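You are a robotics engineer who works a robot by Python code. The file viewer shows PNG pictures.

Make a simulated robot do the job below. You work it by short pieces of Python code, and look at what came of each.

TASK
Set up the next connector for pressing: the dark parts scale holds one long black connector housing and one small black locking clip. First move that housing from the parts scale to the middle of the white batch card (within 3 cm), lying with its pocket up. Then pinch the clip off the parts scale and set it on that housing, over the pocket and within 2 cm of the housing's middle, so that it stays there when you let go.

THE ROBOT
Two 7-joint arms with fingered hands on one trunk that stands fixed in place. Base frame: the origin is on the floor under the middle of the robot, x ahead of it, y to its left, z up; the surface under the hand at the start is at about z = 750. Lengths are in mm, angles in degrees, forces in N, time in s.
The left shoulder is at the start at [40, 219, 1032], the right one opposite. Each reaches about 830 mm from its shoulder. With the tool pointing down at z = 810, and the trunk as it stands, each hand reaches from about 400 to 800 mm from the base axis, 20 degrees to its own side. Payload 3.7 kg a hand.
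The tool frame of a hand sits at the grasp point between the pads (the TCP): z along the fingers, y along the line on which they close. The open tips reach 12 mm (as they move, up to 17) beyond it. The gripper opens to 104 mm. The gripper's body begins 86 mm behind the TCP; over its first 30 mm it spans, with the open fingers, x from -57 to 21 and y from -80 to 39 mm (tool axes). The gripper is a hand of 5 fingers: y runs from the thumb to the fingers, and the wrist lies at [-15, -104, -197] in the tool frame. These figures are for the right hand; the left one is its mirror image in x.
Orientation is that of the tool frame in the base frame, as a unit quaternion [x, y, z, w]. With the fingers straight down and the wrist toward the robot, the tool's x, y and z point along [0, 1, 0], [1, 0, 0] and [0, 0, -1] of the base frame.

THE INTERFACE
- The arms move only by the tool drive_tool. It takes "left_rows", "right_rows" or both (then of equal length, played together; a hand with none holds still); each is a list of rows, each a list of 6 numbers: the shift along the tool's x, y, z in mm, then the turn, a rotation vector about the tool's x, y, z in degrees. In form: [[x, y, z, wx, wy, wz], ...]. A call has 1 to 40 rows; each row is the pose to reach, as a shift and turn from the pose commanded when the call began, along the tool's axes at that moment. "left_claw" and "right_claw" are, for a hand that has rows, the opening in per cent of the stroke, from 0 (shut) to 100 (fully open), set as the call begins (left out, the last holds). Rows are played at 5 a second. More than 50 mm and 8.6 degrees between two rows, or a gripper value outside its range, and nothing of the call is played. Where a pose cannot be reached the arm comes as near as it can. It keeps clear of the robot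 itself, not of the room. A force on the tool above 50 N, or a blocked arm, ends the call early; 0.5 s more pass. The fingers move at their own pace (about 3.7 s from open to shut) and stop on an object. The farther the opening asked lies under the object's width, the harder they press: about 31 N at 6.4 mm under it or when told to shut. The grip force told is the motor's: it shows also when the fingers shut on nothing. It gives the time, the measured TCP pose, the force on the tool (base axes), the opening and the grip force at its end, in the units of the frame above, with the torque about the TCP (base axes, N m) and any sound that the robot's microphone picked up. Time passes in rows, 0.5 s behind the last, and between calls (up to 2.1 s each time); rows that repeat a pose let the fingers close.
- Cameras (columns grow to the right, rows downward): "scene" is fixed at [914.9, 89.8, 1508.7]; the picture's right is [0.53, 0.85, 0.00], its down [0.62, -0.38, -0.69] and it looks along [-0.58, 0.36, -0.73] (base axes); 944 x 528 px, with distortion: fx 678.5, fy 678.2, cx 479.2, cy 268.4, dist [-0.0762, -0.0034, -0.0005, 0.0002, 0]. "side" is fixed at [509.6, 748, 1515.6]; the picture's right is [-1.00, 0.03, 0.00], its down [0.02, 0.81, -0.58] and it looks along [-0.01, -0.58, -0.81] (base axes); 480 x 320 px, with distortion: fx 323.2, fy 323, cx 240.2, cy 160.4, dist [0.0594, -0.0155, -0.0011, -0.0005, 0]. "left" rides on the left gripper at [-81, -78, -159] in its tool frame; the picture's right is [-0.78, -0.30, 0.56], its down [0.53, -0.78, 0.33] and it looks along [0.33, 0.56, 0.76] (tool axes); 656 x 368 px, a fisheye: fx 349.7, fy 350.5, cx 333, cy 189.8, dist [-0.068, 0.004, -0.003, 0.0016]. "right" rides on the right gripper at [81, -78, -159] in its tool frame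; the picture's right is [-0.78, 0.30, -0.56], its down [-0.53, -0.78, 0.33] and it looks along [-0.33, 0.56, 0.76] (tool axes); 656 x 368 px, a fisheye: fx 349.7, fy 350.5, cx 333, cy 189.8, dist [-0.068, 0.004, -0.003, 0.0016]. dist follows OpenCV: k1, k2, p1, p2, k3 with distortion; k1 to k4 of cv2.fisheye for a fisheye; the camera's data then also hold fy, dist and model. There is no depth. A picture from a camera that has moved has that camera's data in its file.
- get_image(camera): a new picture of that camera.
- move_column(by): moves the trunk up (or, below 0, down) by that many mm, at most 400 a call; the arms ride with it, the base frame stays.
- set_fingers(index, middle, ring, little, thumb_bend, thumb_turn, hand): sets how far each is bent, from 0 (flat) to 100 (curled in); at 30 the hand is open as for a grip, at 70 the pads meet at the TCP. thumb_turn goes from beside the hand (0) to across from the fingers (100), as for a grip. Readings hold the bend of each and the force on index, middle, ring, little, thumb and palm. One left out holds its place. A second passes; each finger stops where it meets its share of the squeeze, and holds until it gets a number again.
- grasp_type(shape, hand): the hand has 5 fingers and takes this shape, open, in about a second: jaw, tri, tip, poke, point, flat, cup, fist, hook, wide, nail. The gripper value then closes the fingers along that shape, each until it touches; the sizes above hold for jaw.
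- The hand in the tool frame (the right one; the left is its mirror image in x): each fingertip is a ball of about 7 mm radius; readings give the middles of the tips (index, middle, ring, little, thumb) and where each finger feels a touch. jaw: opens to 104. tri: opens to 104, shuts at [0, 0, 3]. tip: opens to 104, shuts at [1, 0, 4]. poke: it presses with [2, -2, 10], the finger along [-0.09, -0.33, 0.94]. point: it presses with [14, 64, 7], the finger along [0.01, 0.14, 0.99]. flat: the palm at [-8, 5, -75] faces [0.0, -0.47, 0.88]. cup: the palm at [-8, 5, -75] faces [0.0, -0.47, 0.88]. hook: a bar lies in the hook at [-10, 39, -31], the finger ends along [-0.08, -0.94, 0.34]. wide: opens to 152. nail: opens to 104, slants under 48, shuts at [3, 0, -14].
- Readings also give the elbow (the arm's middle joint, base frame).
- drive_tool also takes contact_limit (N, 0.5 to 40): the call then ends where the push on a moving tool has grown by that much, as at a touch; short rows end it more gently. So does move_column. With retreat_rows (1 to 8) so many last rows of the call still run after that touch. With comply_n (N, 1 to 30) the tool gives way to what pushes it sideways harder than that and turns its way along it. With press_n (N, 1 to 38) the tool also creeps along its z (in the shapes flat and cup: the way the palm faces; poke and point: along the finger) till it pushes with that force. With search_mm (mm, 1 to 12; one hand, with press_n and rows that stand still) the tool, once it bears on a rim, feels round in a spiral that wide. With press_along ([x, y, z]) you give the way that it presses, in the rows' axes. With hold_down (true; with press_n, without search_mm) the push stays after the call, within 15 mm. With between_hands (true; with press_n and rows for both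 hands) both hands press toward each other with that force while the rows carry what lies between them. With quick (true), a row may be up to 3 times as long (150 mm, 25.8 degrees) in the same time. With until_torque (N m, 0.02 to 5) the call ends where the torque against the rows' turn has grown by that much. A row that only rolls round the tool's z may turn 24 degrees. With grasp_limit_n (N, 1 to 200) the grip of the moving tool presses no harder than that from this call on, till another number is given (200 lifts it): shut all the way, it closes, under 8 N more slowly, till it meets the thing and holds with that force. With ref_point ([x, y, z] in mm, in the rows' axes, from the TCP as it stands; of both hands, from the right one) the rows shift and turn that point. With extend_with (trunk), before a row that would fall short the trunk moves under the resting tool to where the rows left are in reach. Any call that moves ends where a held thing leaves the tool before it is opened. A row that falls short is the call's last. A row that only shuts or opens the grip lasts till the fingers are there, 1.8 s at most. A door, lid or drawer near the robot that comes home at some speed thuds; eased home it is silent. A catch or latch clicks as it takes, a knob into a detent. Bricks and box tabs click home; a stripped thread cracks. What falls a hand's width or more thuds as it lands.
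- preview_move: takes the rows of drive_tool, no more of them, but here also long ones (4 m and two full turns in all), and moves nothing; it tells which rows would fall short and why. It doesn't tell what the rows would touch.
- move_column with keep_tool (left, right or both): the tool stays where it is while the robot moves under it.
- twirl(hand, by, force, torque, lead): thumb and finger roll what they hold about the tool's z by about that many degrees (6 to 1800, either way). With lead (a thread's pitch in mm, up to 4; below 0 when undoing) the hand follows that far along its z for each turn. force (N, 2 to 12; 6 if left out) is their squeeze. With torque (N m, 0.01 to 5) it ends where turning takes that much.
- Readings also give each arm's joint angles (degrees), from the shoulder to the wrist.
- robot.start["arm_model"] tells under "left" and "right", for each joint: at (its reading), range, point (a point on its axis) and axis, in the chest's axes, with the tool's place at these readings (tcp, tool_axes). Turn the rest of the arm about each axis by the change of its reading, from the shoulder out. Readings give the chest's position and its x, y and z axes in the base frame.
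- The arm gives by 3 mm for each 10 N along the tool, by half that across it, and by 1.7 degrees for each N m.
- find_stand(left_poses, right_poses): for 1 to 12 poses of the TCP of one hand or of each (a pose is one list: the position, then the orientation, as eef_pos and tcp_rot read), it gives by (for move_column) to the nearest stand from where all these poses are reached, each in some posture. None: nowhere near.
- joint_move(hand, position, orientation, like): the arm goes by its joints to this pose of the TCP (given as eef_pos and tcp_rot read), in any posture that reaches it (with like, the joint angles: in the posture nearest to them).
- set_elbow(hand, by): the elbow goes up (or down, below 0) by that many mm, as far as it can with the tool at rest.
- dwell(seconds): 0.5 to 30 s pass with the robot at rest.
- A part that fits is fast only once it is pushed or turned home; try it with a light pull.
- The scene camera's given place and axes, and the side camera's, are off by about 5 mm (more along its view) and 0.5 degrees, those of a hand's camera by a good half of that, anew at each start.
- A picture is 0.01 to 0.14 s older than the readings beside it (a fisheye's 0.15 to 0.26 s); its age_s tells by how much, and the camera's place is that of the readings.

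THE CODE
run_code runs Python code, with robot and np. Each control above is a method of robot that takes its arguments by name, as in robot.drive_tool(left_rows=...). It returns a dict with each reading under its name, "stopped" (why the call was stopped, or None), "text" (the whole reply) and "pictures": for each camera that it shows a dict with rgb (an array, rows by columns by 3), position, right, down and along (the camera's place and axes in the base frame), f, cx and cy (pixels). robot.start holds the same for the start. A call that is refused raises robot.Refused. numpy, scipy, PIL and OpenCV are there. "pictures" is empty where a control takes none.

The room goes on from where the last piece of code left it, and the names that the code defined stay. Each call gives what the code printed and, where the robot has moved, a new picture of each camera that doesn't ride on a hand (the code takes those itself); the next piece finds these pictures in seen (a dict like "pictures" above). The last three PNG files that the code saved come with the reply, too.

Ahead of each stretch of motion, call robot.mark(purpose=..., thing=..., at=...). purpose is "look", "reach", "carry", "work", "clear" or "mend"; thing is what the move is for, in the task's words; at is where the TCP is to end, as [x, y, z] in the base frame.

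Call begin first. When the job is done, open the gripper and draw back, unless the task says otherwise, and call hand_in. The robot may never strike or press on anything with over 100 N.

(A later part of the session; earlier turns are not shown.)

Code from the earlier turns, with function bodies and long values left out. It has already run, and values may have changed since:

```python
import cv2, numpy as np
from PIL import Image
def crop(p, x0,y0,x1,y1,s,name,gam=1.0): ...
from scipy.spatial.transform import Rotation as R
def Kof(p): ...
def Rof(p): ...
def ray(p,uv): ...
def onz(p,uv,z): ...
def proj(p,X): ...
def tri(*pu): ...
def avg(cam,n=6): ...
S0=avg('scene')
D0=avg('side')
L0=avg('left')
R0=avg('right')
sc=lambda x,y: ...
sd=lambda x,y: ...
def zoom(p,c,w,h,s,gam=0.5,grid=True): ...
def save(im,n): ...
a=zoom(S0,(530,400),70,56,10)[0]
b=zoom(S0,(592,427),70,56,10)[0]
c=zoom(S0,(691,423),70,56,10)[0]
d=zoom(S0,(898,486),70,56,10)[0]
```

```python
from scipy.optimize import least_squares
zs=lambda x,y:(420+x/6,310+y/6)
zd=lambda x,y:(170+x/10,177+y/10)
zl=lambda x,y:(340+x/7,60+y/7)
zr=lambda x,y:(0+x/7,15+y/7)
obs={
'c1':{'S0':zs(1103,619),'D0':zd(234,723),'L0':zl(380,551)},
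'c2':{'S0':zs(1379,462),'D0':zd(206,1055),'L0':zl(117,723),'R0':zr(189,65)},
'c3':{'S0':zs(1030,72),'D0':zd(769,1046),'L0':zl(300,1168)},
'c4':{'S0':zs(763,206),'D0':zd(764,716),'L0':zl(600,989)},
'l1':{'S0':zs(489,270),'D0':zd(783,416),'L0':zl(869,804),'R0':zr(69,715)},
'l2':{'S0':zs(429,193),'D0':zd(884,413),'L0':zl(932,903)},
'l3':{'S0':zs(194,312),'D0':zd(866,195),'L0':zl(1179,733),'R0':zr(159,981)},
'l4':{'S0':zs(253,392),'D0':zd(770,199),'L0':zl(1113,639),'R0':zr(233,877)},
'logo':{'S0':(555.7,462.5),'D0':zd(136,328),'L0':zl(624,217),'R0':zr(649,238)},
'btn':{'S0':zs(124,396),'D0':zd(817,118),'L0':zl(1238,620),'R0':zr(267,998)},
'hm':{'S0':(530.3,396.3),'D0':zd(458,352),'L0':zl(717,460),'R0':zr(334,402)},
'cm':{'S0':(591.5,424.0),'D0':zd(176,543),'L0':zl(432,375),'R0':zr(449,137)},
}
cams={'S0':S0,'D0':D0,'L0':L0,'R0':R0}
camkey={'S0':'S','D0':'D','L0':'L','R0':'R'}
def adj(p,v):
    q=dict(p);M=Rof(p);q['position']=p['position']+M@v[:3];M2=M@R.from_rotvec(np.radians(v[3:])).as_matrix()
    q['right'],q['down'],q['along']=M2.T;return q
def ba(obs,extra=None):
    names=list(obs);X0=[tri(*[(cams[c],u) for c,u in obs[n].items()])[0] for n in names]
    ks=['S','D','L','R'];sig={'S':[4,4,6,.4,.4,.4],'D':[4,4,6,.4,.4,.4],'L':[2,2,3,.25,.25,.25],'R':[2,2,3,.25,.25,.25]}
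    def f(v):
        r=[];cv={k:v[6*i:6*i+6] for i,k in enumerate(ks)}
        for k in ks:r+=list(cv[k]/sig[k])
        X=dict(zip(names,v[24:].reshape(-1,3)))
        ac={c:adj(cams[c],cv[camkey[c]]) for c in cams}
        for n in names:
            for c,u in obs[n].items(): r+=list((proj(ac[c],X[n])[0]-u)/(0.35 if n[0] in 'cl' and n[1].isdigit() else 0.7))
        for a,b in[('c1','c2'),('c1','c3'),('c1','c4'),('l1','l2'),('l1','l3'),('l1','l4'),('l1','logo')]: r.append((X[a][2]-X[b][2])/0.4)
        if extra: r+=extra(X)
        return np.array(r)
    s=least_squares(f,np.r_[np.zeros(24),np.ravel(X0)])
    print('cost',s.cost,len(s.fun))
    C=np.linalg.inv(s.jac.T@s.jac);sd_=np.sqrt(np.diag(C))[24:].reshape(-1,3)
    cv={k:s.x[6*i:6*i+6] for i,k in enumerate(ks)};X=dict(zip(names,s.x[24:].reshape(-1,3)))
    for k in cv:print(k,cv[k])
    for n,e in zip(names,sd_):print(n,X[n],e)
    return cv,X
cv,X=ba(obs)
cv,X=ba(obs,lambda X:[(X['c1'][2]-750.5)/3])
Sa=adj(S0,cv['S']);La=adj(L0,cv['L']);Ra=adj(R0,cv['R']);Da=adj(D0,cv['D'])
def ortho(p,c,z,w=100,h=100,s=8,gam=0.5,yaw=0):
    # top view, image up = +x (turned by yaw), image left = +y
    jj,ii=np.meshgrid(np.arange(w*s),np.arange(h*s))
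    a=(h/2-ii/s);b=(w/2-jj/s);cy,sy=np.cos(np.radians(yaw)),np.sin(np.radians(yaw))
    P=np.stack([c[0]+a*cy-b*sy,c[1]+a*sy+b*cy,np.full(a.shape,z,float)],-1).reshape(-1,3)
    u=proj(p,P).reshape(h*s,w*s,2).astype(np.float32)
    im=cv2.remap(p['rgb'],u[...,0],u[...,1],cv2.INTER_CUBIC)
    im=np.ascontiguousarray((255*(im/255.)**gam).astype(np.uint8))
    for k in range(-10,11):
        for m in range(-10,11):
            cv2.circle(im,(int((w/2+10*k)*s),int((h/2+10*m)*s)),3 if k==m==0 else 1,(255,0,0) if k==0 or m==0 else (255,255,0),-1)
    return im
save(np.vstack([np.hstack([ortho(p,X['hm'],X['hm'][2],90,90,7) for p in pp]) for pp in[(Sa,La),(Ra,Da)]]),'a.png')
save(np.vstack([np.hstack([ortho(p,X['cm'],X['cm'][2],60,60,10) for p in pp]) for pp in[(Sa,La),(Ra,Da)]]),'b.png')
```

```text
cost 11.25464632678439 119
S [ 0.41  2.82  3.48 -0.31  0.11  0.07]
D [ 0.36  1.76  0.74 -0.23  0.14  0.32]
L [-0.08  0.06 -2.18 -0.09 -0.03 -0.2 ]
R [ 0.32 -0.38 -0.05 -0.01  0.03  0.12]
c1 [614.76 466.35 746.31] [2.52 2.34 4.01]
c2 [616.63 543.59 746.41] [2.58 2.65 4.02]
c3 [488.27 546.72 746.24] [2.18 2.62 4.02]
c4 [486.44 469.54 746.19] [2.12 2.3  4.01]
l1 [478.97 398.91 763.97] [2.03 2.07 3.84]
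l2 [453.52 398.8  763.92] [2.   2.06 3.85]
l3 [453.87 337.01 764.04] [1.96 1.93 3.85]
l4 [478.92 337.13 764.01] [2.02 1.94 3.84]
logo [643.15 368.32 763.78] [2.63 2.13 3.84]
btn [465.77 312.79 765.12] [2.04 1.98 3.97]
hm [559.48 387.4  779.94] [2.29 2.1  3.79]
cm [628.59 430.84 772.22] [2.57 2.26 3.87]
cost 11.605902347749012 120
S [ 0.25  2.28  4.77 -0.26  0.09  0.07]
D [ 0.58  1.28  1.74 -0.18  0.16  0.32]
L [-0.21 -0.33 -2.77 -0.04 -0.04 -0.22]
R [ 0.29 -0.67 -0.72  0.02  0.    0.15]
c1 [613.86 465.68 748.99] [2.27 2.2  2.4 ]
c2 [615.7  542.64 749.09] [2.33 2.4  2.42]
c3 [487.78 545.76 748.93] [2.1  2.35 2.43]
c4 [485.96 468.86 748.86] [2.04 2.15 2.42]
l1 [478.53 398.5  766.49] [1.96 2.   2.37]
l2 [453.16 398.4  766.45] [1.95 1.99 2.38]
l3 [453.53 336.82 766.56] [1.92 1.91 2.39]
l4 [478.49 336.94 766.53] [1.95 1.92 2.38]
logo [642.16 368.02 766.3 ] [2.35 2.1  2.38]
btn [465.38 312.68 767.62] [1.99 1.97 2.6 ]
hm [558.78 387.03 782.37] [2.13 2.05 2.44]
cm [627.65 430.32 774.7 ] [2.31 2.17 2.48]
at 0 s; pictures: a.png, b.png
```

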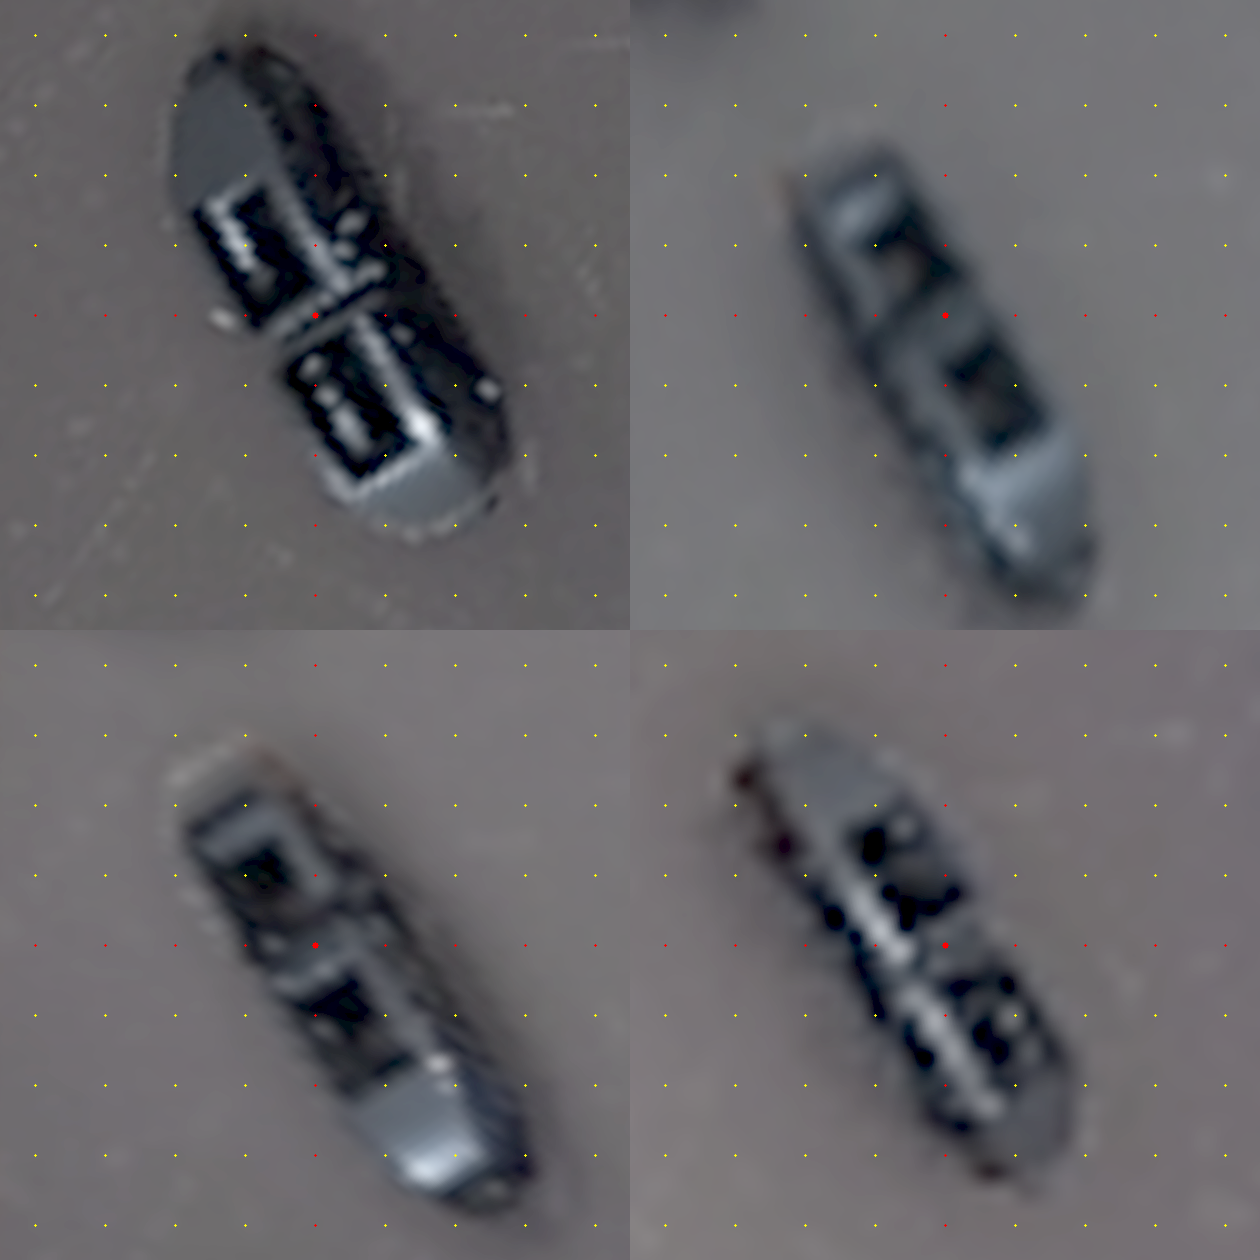

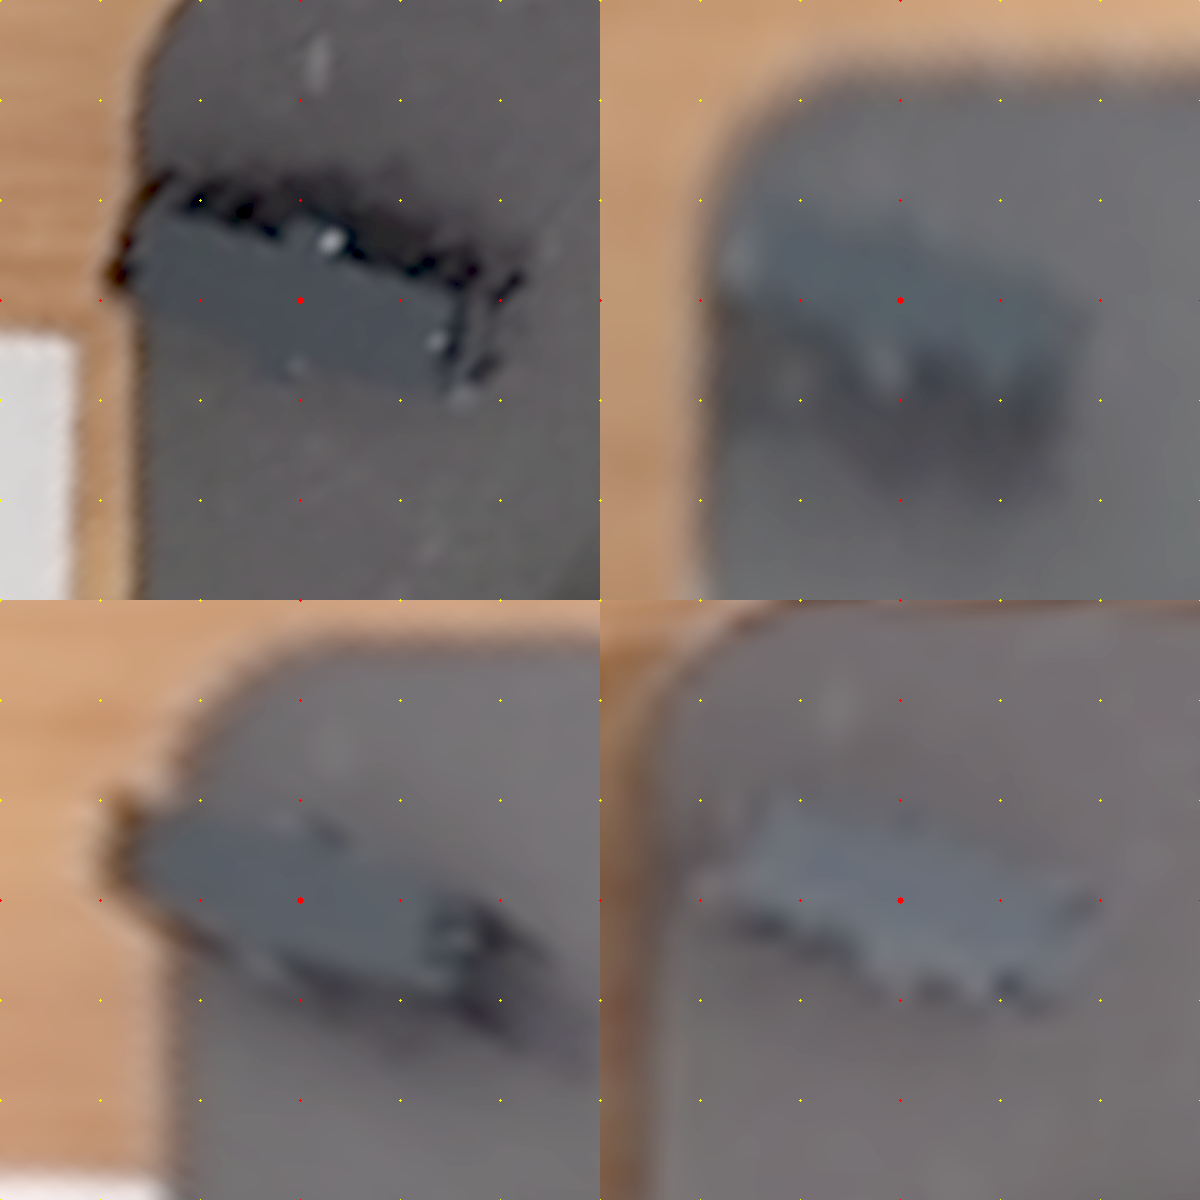

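```python
def Ryaw(yaw):
    return R.from_euler('z',yaw,degrees=True)*R.from_matrix(np.array([[0,1,0],[1,0,0],[0,0,-1.]]).T)
last=robot.start
cmd=[np.array(last['left_eef_pos'],float),R.from_quat(last['left_tcp_rot'])]
def rows_for(poses):
    p0,r0=cmd
    return [list(map(float,np.r_[r0.inv().apply(np.array(p)-p0),np.degrees((r0.inv()*r).as_rotvec())])) for p,r in poses]
def path(p1,r1,n,ctrl=None):
    p0,r0=cmd;out=[];rv=(r0.inv()*r1).as_rotvec()
    P=[p0]+[np.array(c,float) for c in (ctrl or [])]+[np.array(p1,float)]
    for i in range(1,n+1):
        t=i/n;s=t*t*(3-2*t);Q=list(P)
        while len(Q)>1:Q=[a*(1-s)+b*s for a,b in zip(Q[:-1],Q[1:])]
        out.append((Q[0],r0*R.from_rotvec(rv*s)))
    return out
def show(r):
    for k in ['stopped','time','left_eef_pos','left_tcp_rot','left_force','left_wrist_torque','left_grip_width','left_grasp_force','left_shape','left_bend','left_finger forces','left_fingertips','left_joint angles','left_elbow','chest position']: print(k,r.get(k))
    for k in r:
        if k not in robot.start: print(k,r[k])
def drive(poses,**kw):
    global last
    r=robot.drive_tool(left_rows=rows_for(poses),**kw);last=r
    if r['stopped'] or 'press_n' in kw: cmd[0]=np.array(r['left_eef_pos'],float);cmd[1]=R.from_quat(r['left_tcp_rot'])
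    else: cmd[0]=np.array(poses[-1][0],float);cmd[1]=poses[-1][1]
    show(r);return r
ps=path([559,387,820],Ryaw(-60),16,[[540,395,960]])
print(robot.preview_move(left_rows=rows_for(ps+[([559,387,779],Ryaw(-60)),([555,450,820],Ryaw(-40)),([551,506,762],Ryaw(-17)),([590,470,820],Ryaw(-17)),([628,430,777],Ryaw(-17))]))['text'])
save(np.vstack([np.hstack([ortho(p,X['hm'],X['hm'][2],50,90,7,yaw=31) for p in (Sa,La,Ra,Da)]),np.hstack([ortho(p,X['cm'],X['cm'][2],50,60,7,yaw=72) for p in (Sa,La,Ra,Da)])]),'a.png')
```

```text
every row is in reach
left fingertips at the last pose, as now bent (base frame): [[681.0, 407.0, 775.0], [687.0, 423.0, 774.0], [693.0, 439.0, 778.0], [695.0, 455.0, 797.0], [571.0, 448.0, 776.0]]
at 0 s; pictures: scene, side, a.png
```

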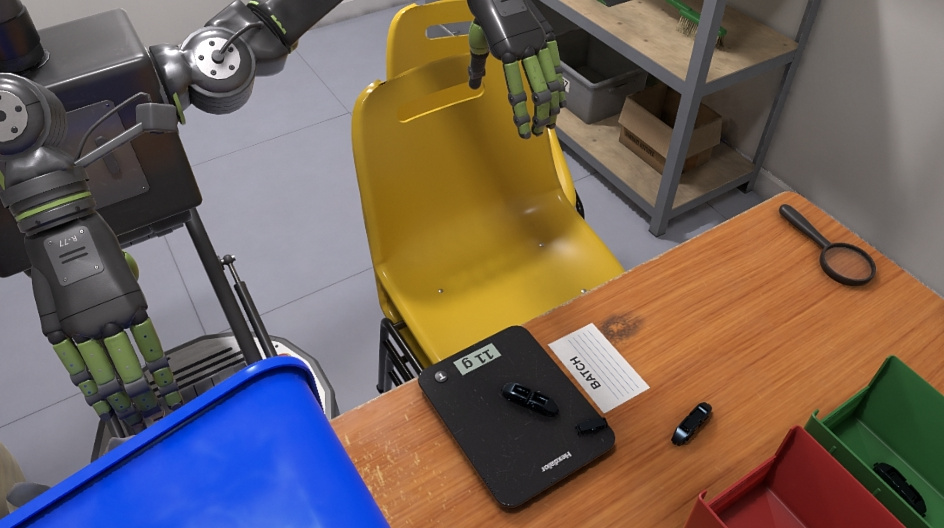

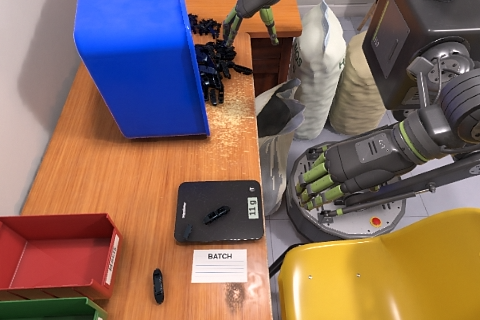

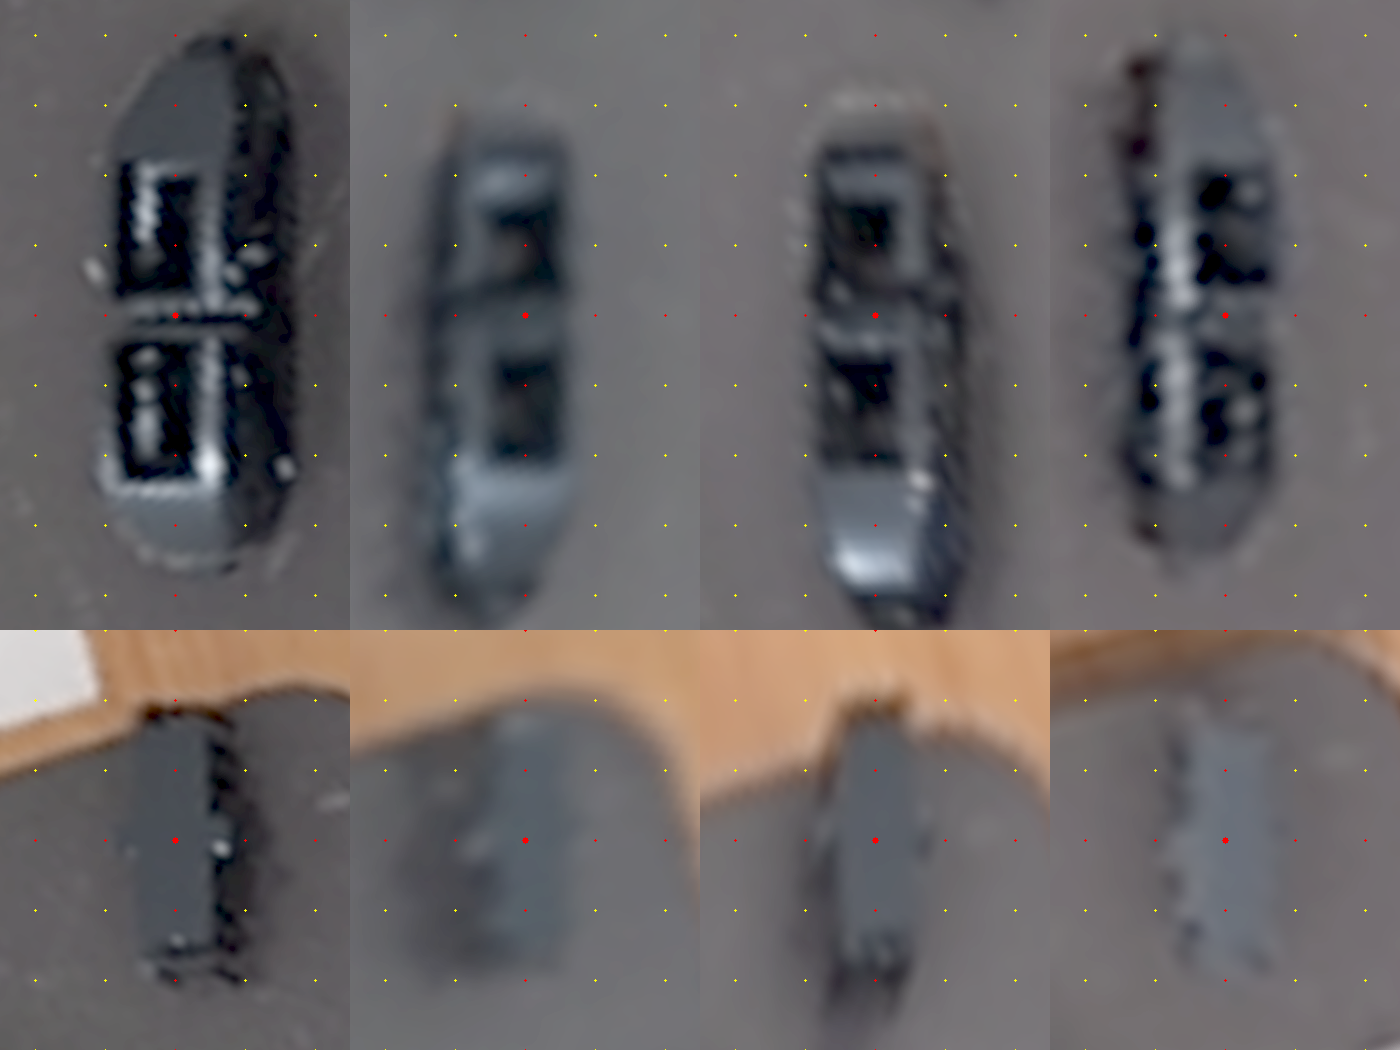

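```python
robot.mark(purpose='reach',thing='connector housing',at=[559,387,779])
r=robot.grasp_type(shape='tip',hand='left');show(r)
r=drive(path([559,387,812],Ryaw(-59),16,[[550,390,960]]),left_claw=42)
L1=avg('left');S1=avg('scene');D1=avg('side');R1=avg('right');st1=r
save(zoom(L1,(328,184),656,368,2,0.7,False)[0],'a.png')
```

```text
stopped None
time 0.9
left_eef_pos [339.3, 479.5, 1052.2]
left_tcp_rot [0.707, 0.708, -0.001, 0.0]
left_force [0.2, -0.2, 0.2]
left_wrist_torque [0.01, 0.02, 0.0]
left_grip_width 103.1
left_grasp_force 0.0
left_shape tip
left_bend [31.0, 90.0, 93.0, 92.0, 30.0, 97.0]
left_finger forces [0.0, 0.0, 0.0, 0.0, 0.0, 0.0]
left_fingertips [[-1.2, 58.2, 3.0], [9.2, -4.7, -42.0], [25.7, -6.6, -51.7], [37.4, -9.1, -56.5], [0.1, -58.5, 1.4]]
left_joint angles [46.2, 112.6, -18.0, 105.6, 109.8, -76.8, 7.9]
left_elbow [-29.8, 515.0, 1128.8]
chest position [0.4, 3.7, 1031.6]
stopped None
time 5.2
left_eef_pos [557.8, 387.2, 813.2]
left_tcp_rot [0.964, 0.267, 0.001, 0.0]
left_force [-0.3, 0.0, 0.8]
left_wrist_torque [0.03, -0.01, 0.0]
left_grip_width 44.7
left_grasp_force 0.0
left_shape tip
left_bend [53.0, 93.0, 95.0, 96.0, 54.0, 100.0]
left_finger forces [0.0, 0.0, 0.1, 0.1, 0.0, 0.0]
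left_fingertips [[-0.1, 28.8, 4.3], [9.1, -4.0, -46.6], [25.4, -7.1, -54.8], [36.1, -8.4, -61.8], [0.0, -30.4, 3.2]]
left_joint angles [-65.7, 129.2, 37.3, 61.8, 159.9, -56.3, -79.2]
left_elbow [238.8, 455.7, 1104.0]
chest position [1.6, 2.6, 1032.7]
left joints allow a turn about the tool's z of [0.0, -50.0]
at 5 s; pictures: scene, side, a.png
```

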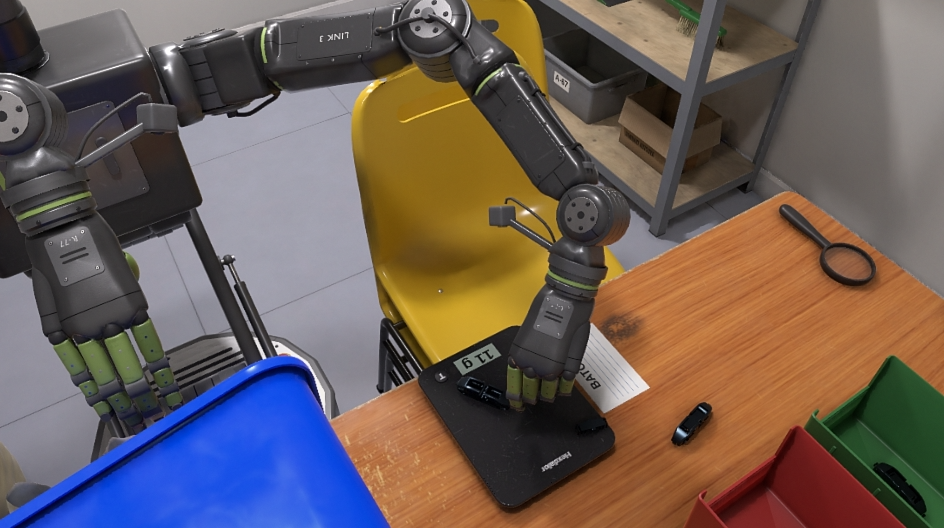

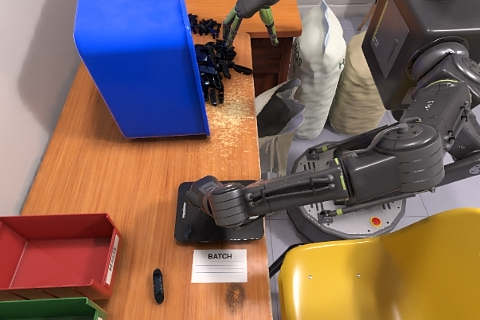

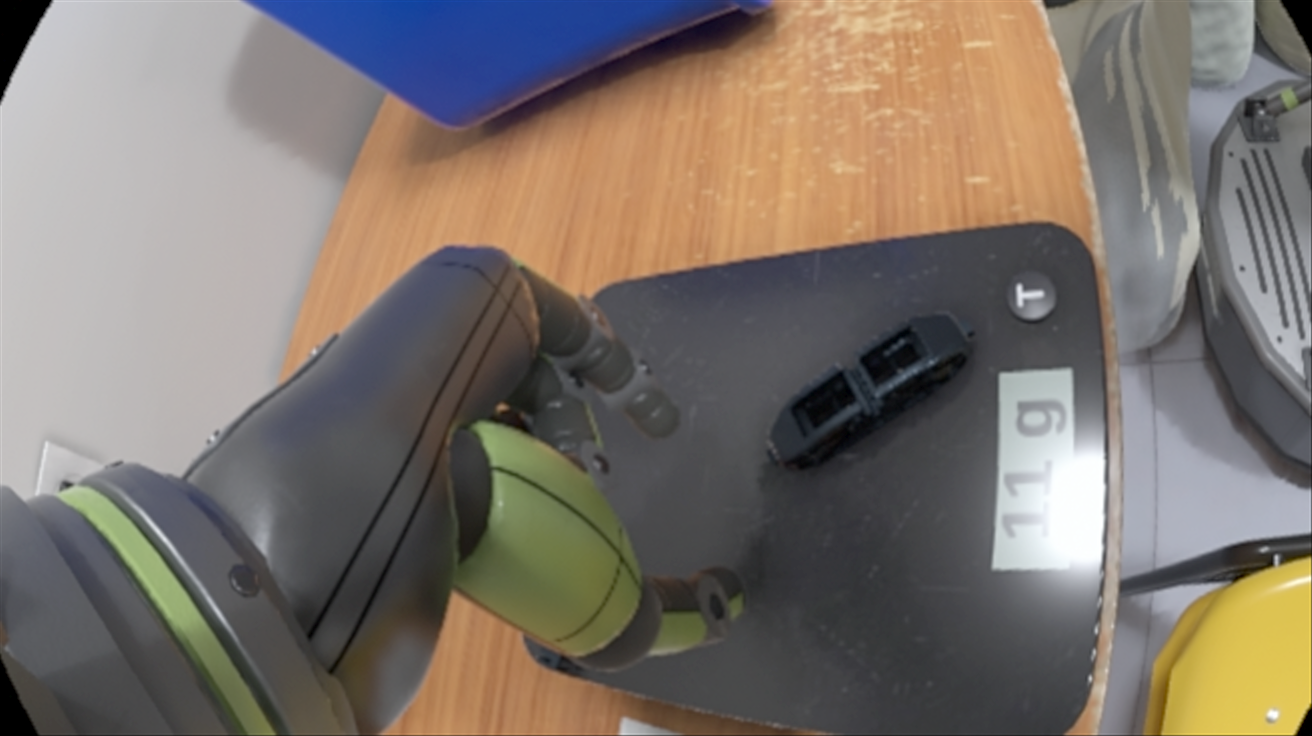

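```python
print(st1['text'])
save(zoom(L1,(460,210),200,170,7,0.6)[0],'a.png')
save(zoom(S1,(520,390),200,130,7,0.6)[0],'b.png')
save(zoom(R1,(70,100),140,170,7,0.6)[0],'c.png')
```

```text
time: 5.2
left_eef_pos: [557.8, 387.2, 813.2]
left_tcp_rot: [0.964, 0.267, 0.001, 0.0]
left_force: [-0.3, 0.0, 0.8]
left_wrist_torque: [0.03, -0.01, 0.0]
left_grip_width: 44.7
left_grasp_force: 0.0
left_shape: tip
left_bend: [53.0, 93.0, 95.0, 96.0, 54.0, 100.0]
left_finger forces: [0.0, 0.0, 0.1, 0.1, 0.0, 0.0]
left_fingertips: [[-0.1, 28.8, 4.3], [9.1, -4.0, -46.6], [25.4, -7.1, -54.8], [36.1, -8.4, -61.8], [0.0, -30.4, 3.2]]
left_joint angles: [-65.7, 129.2, 37.3, 61.8, 159.9, -56.3, -79.2]
left_elbow: [238.8, 455.7, 1104.0]
right_eef_pos: [458.6, 27.7, 1015.1]
right_tcp_rot: [0.707, 0.707, -0.001, -0.001]
right_force: [-0.4, 1.0, 0.0]
right_wrist_torque: [0.02, -0.01, 0.01]
right_grip_width: 103.7
right_grasp_force: 0.0
right_shape: jaw
right_bend: [30.0, 30.0, 30.0, 30.0, 30.0, 97.0]
right_finger forces: [0.1, 0.1, 0.0, 0.0, 0.1, 0.1]
right_fingertips: [[6.5, 57.8, 2.3], [-11.5, 59.6, 2.9], [-27.7, 59.1, -0.2], [-42.3, 57.3, -18.7], [0.2, -59.3, 1.5]]
right_joint angles: [115.4, 13.9, -84.3, 98.6, -100.8, 94.5, -96.2]
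right_elbow: [322.2, -276.8, 1171.2]
left joints allow a turn about the tool's z of: [0.0, -50.0]
trunk travel left (down, up): [-269.0, 202.0]
chest position: [1.6, 2.6, 1032.7]
chest axes: [[1.0, 0.0, -0.0019], [0.0, 1.0, -0.0018], [0.0019, 0.0018, 1.0]]
at 5 s; pictures: a.png, b.png, c.png
```

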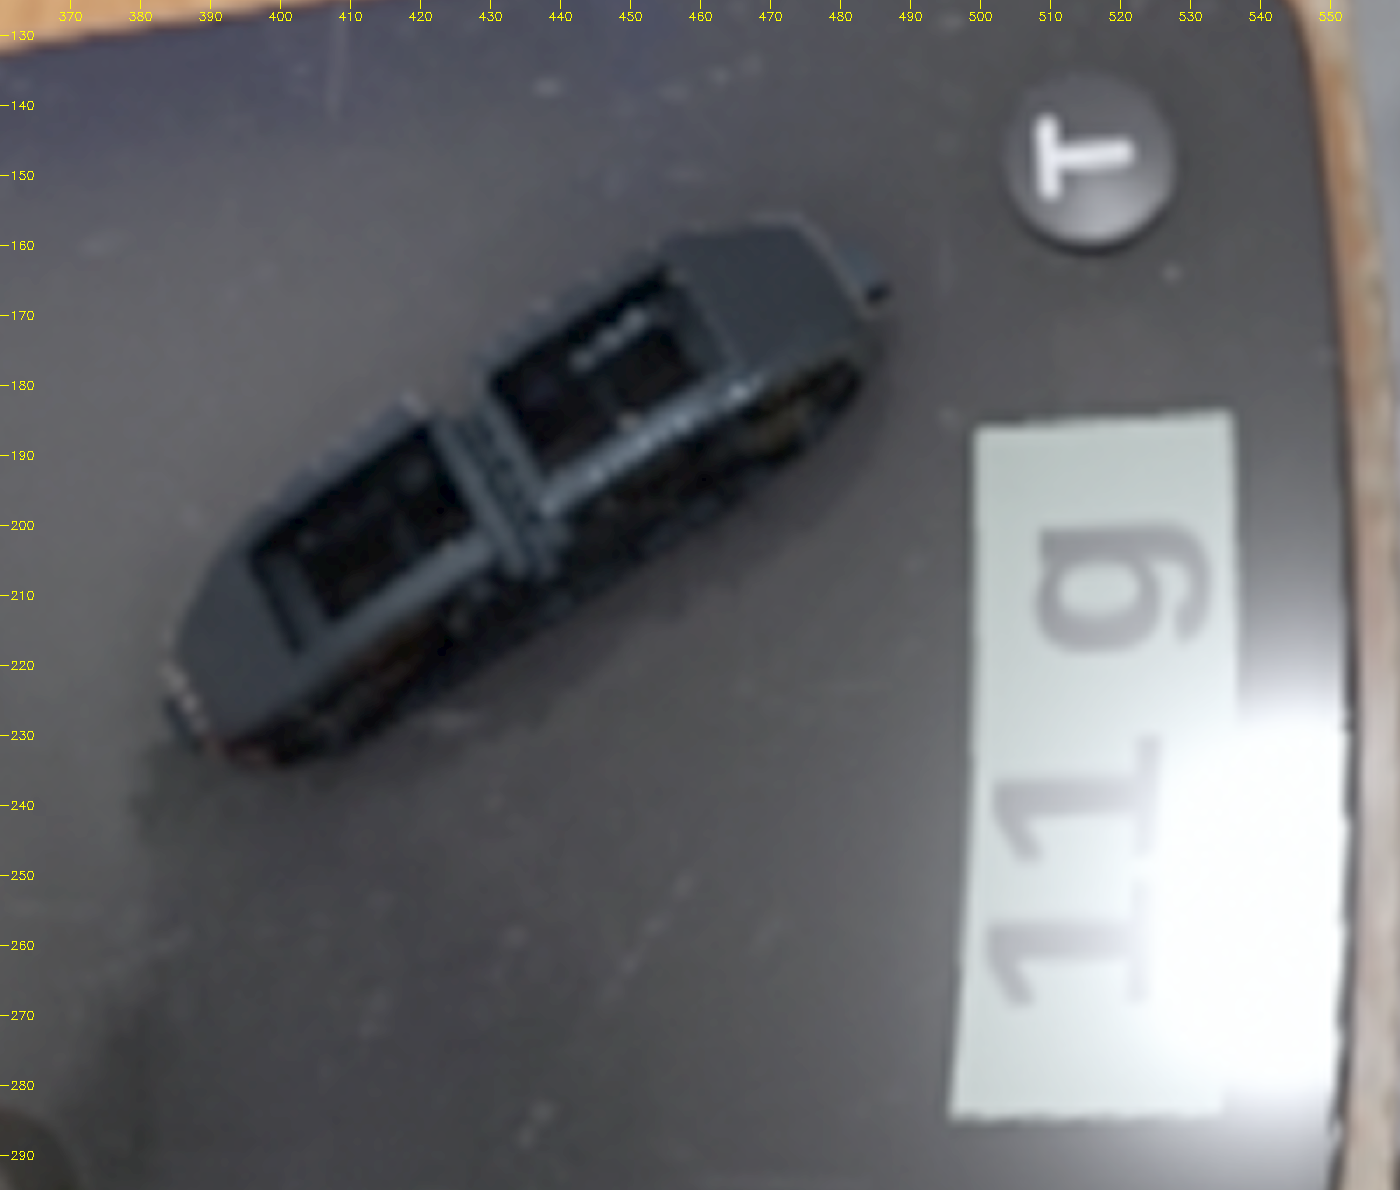

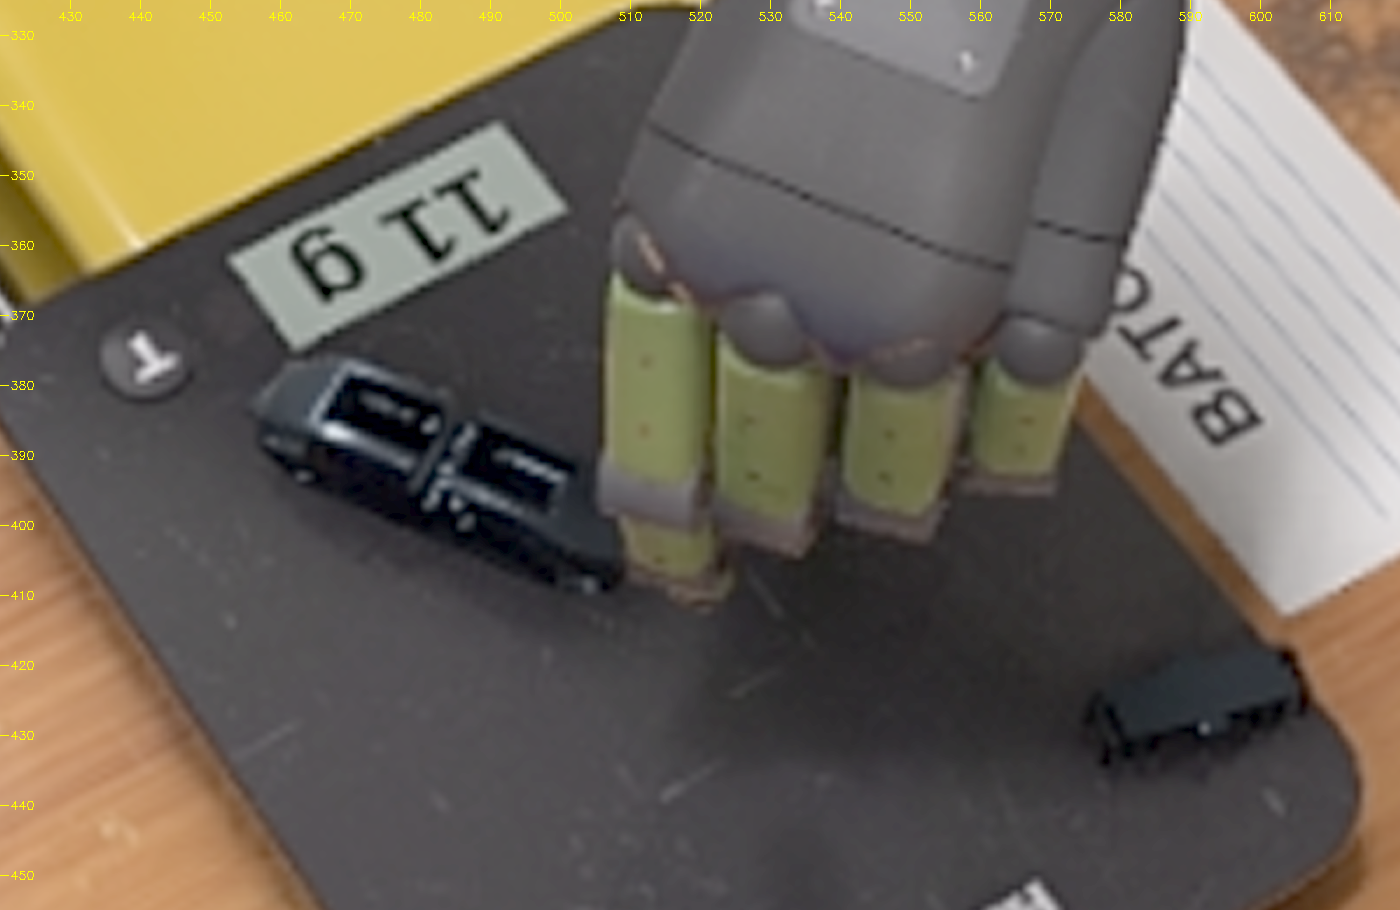

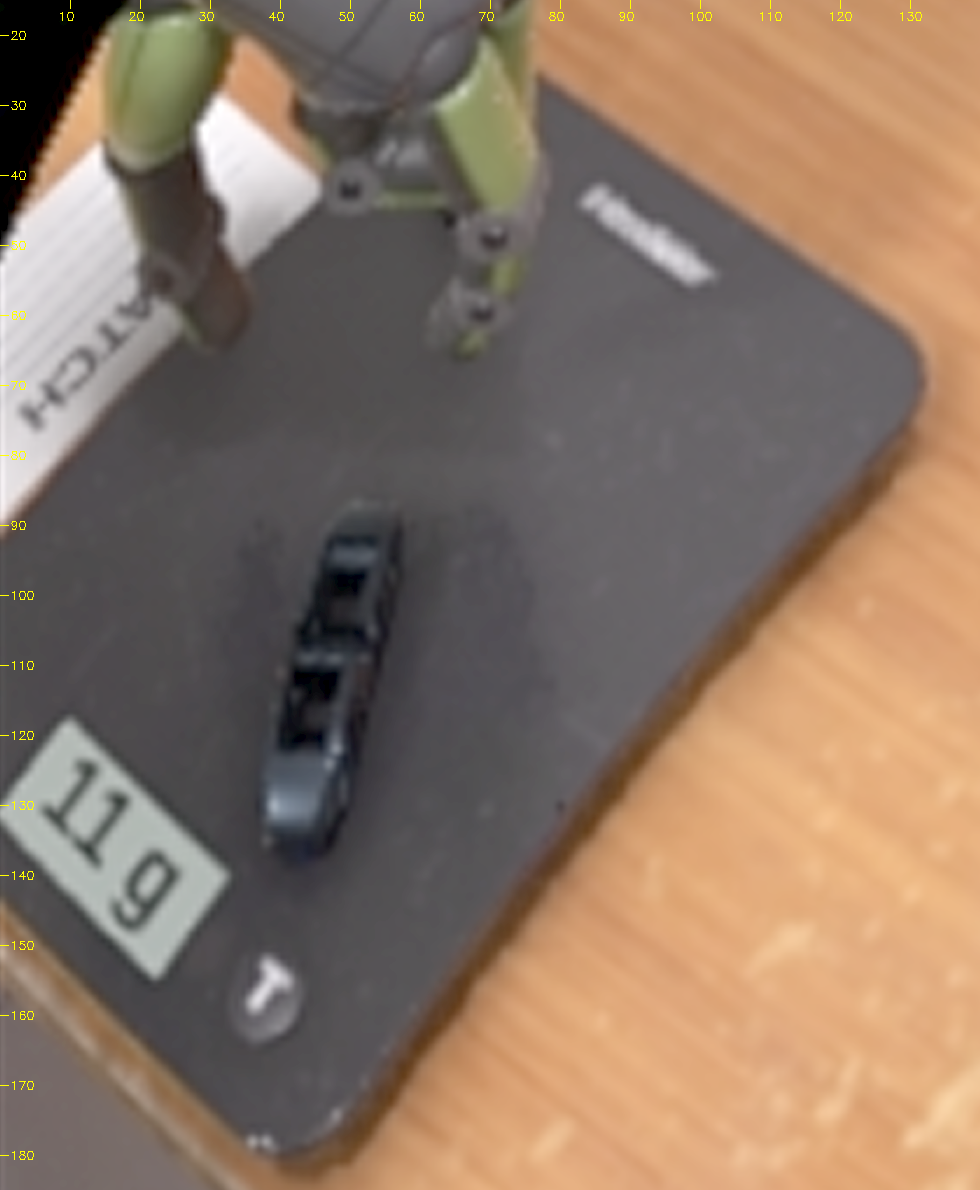

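```python
cams['L1']=L1;camkey['L1']='L'
z1=lambda x,y:(360+x/7,125+y/7)
obs['l1']['L1']=z1(948,1119);obs['l3']['L1']=z1(1233,409);obs['l4']['L1']=z1(974,428);obs['btn']['L1']=z1(1090,157)
obs['c1']['L1']=(621/2,718/2)
zs1=lambda x,y:(420+x/7,325+y/7)
# pocket corners
obs['p1']={'L1':z1(668,258),'S0':zs1(317,420)}
obs['p2']={'L1':z1(738,374),'S0':zs1(349,371)}
obs['p3']={'L1':z1(299,660),'S0':zs1(583,460)}
obs['p4']={'L1':z1(243,548),'S0':zs1(555,512)}
cv,X=ba(obs,lambda X:[(X['c1'][2]-750.5)/3])
Sa1=adj(S1,cv['S']);La1=adj(L1,cv['L']);Ra1=adj(dict(R0,rgb=R1['rgb']),cv['R'])
H=np.mean([X[k] for k in('p1','p2','p3','p4')],0);print(H)
save(np.hstack([ortho(p,H,H[2],46,100,10,yaw=31) for p in (Sa1,La1,Ra1)]),'a.png')
def tips(st):
    return np.array(st['left_eef_pos'])+R.from_quat(st['left_tcp_rot']).apply(np.array(st['left_fingertips']))
def overlay(p,c,w,h,s,pts,rad=0,gam=0.6):
    im,(x0,y0,s)=zoom(p,c,w,h,s,gam)
    for P in pts:
        u=(proj(p,P)[0]-[x0,y0])*s
        cv2.circle(im,(int(u[0]),int(u[1])),2,(255,0,0),-1)
        if rad: cv2.circle(im,(int(u[0]),int(u[1])),int(rad*p['f']/np.linalg.norm(P-p['position'])*s),(255,0,0),1)
    return im
save(np.hstack([overlay(La1,(345,250),120,160,6,tips(st1)[[0,4]],7),overlay(adj(R1,cv['R']),(50,50),70,96,10,tips(st1)[[0,4]],7)]),'b.png')
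```

```text
cost 17.120227952588767 146
S [-0.22  1.41  8.   -0.21  0.1   0.  ]
D [ 1.1   1.15  3.67 -0.19  0.21  0.27]
L [-1.04  1.42 -1.8   0.08  0.05 -0.27]
R [-0.55 -0.95 -1.41  0.03 -0.06  0.13]
c1 [612.08 466.23 750.91] [1.23 1.24 1.92]
c2 [613.81 542.48 751.  ] [1.33 1.42 1.96]
c3 [486.47 545.53 750.85] [1.14 1.33 1.96]
c4 [484.69 469.01 750.77] [1.02 1.14 1.94]
l1 [477.24 398.64 768.09] [0.9  0.95 1.89]
l2 [452.04 398.91 768.07] [0.9  0.98 1.91]
l3 [452.44 337.67 768.07] [0.8  0.85 1.9 ]
l4 [477.3  337.84 768.02] [0.84 0.85 1.89]
logo [640.32 368.66 767.91] [1.33 1.22 1.91]
btn [464.5  313.26 769.53] [0.87 0.9  2.02]
hm [557.25 387.58 783.93] [1.15 1.15 2.06]
cm [625.8  430.69 776.36] [1.33 1.3  2.1 ]
p1 [502.22 327.48 786.13] [0.99 0.98 2.05]
p2 [495.89 338.24 785.15] [0.98 0.98 2.08]
p3 [534.32 362.54 786.58] [1.09 1.01 2.03]
p4 [540.76 352.27 786.84] [1.11 1.01 2.  ]
[518.3  345.13 786.18]
at 5 s; pictures: a.png, b.png
```

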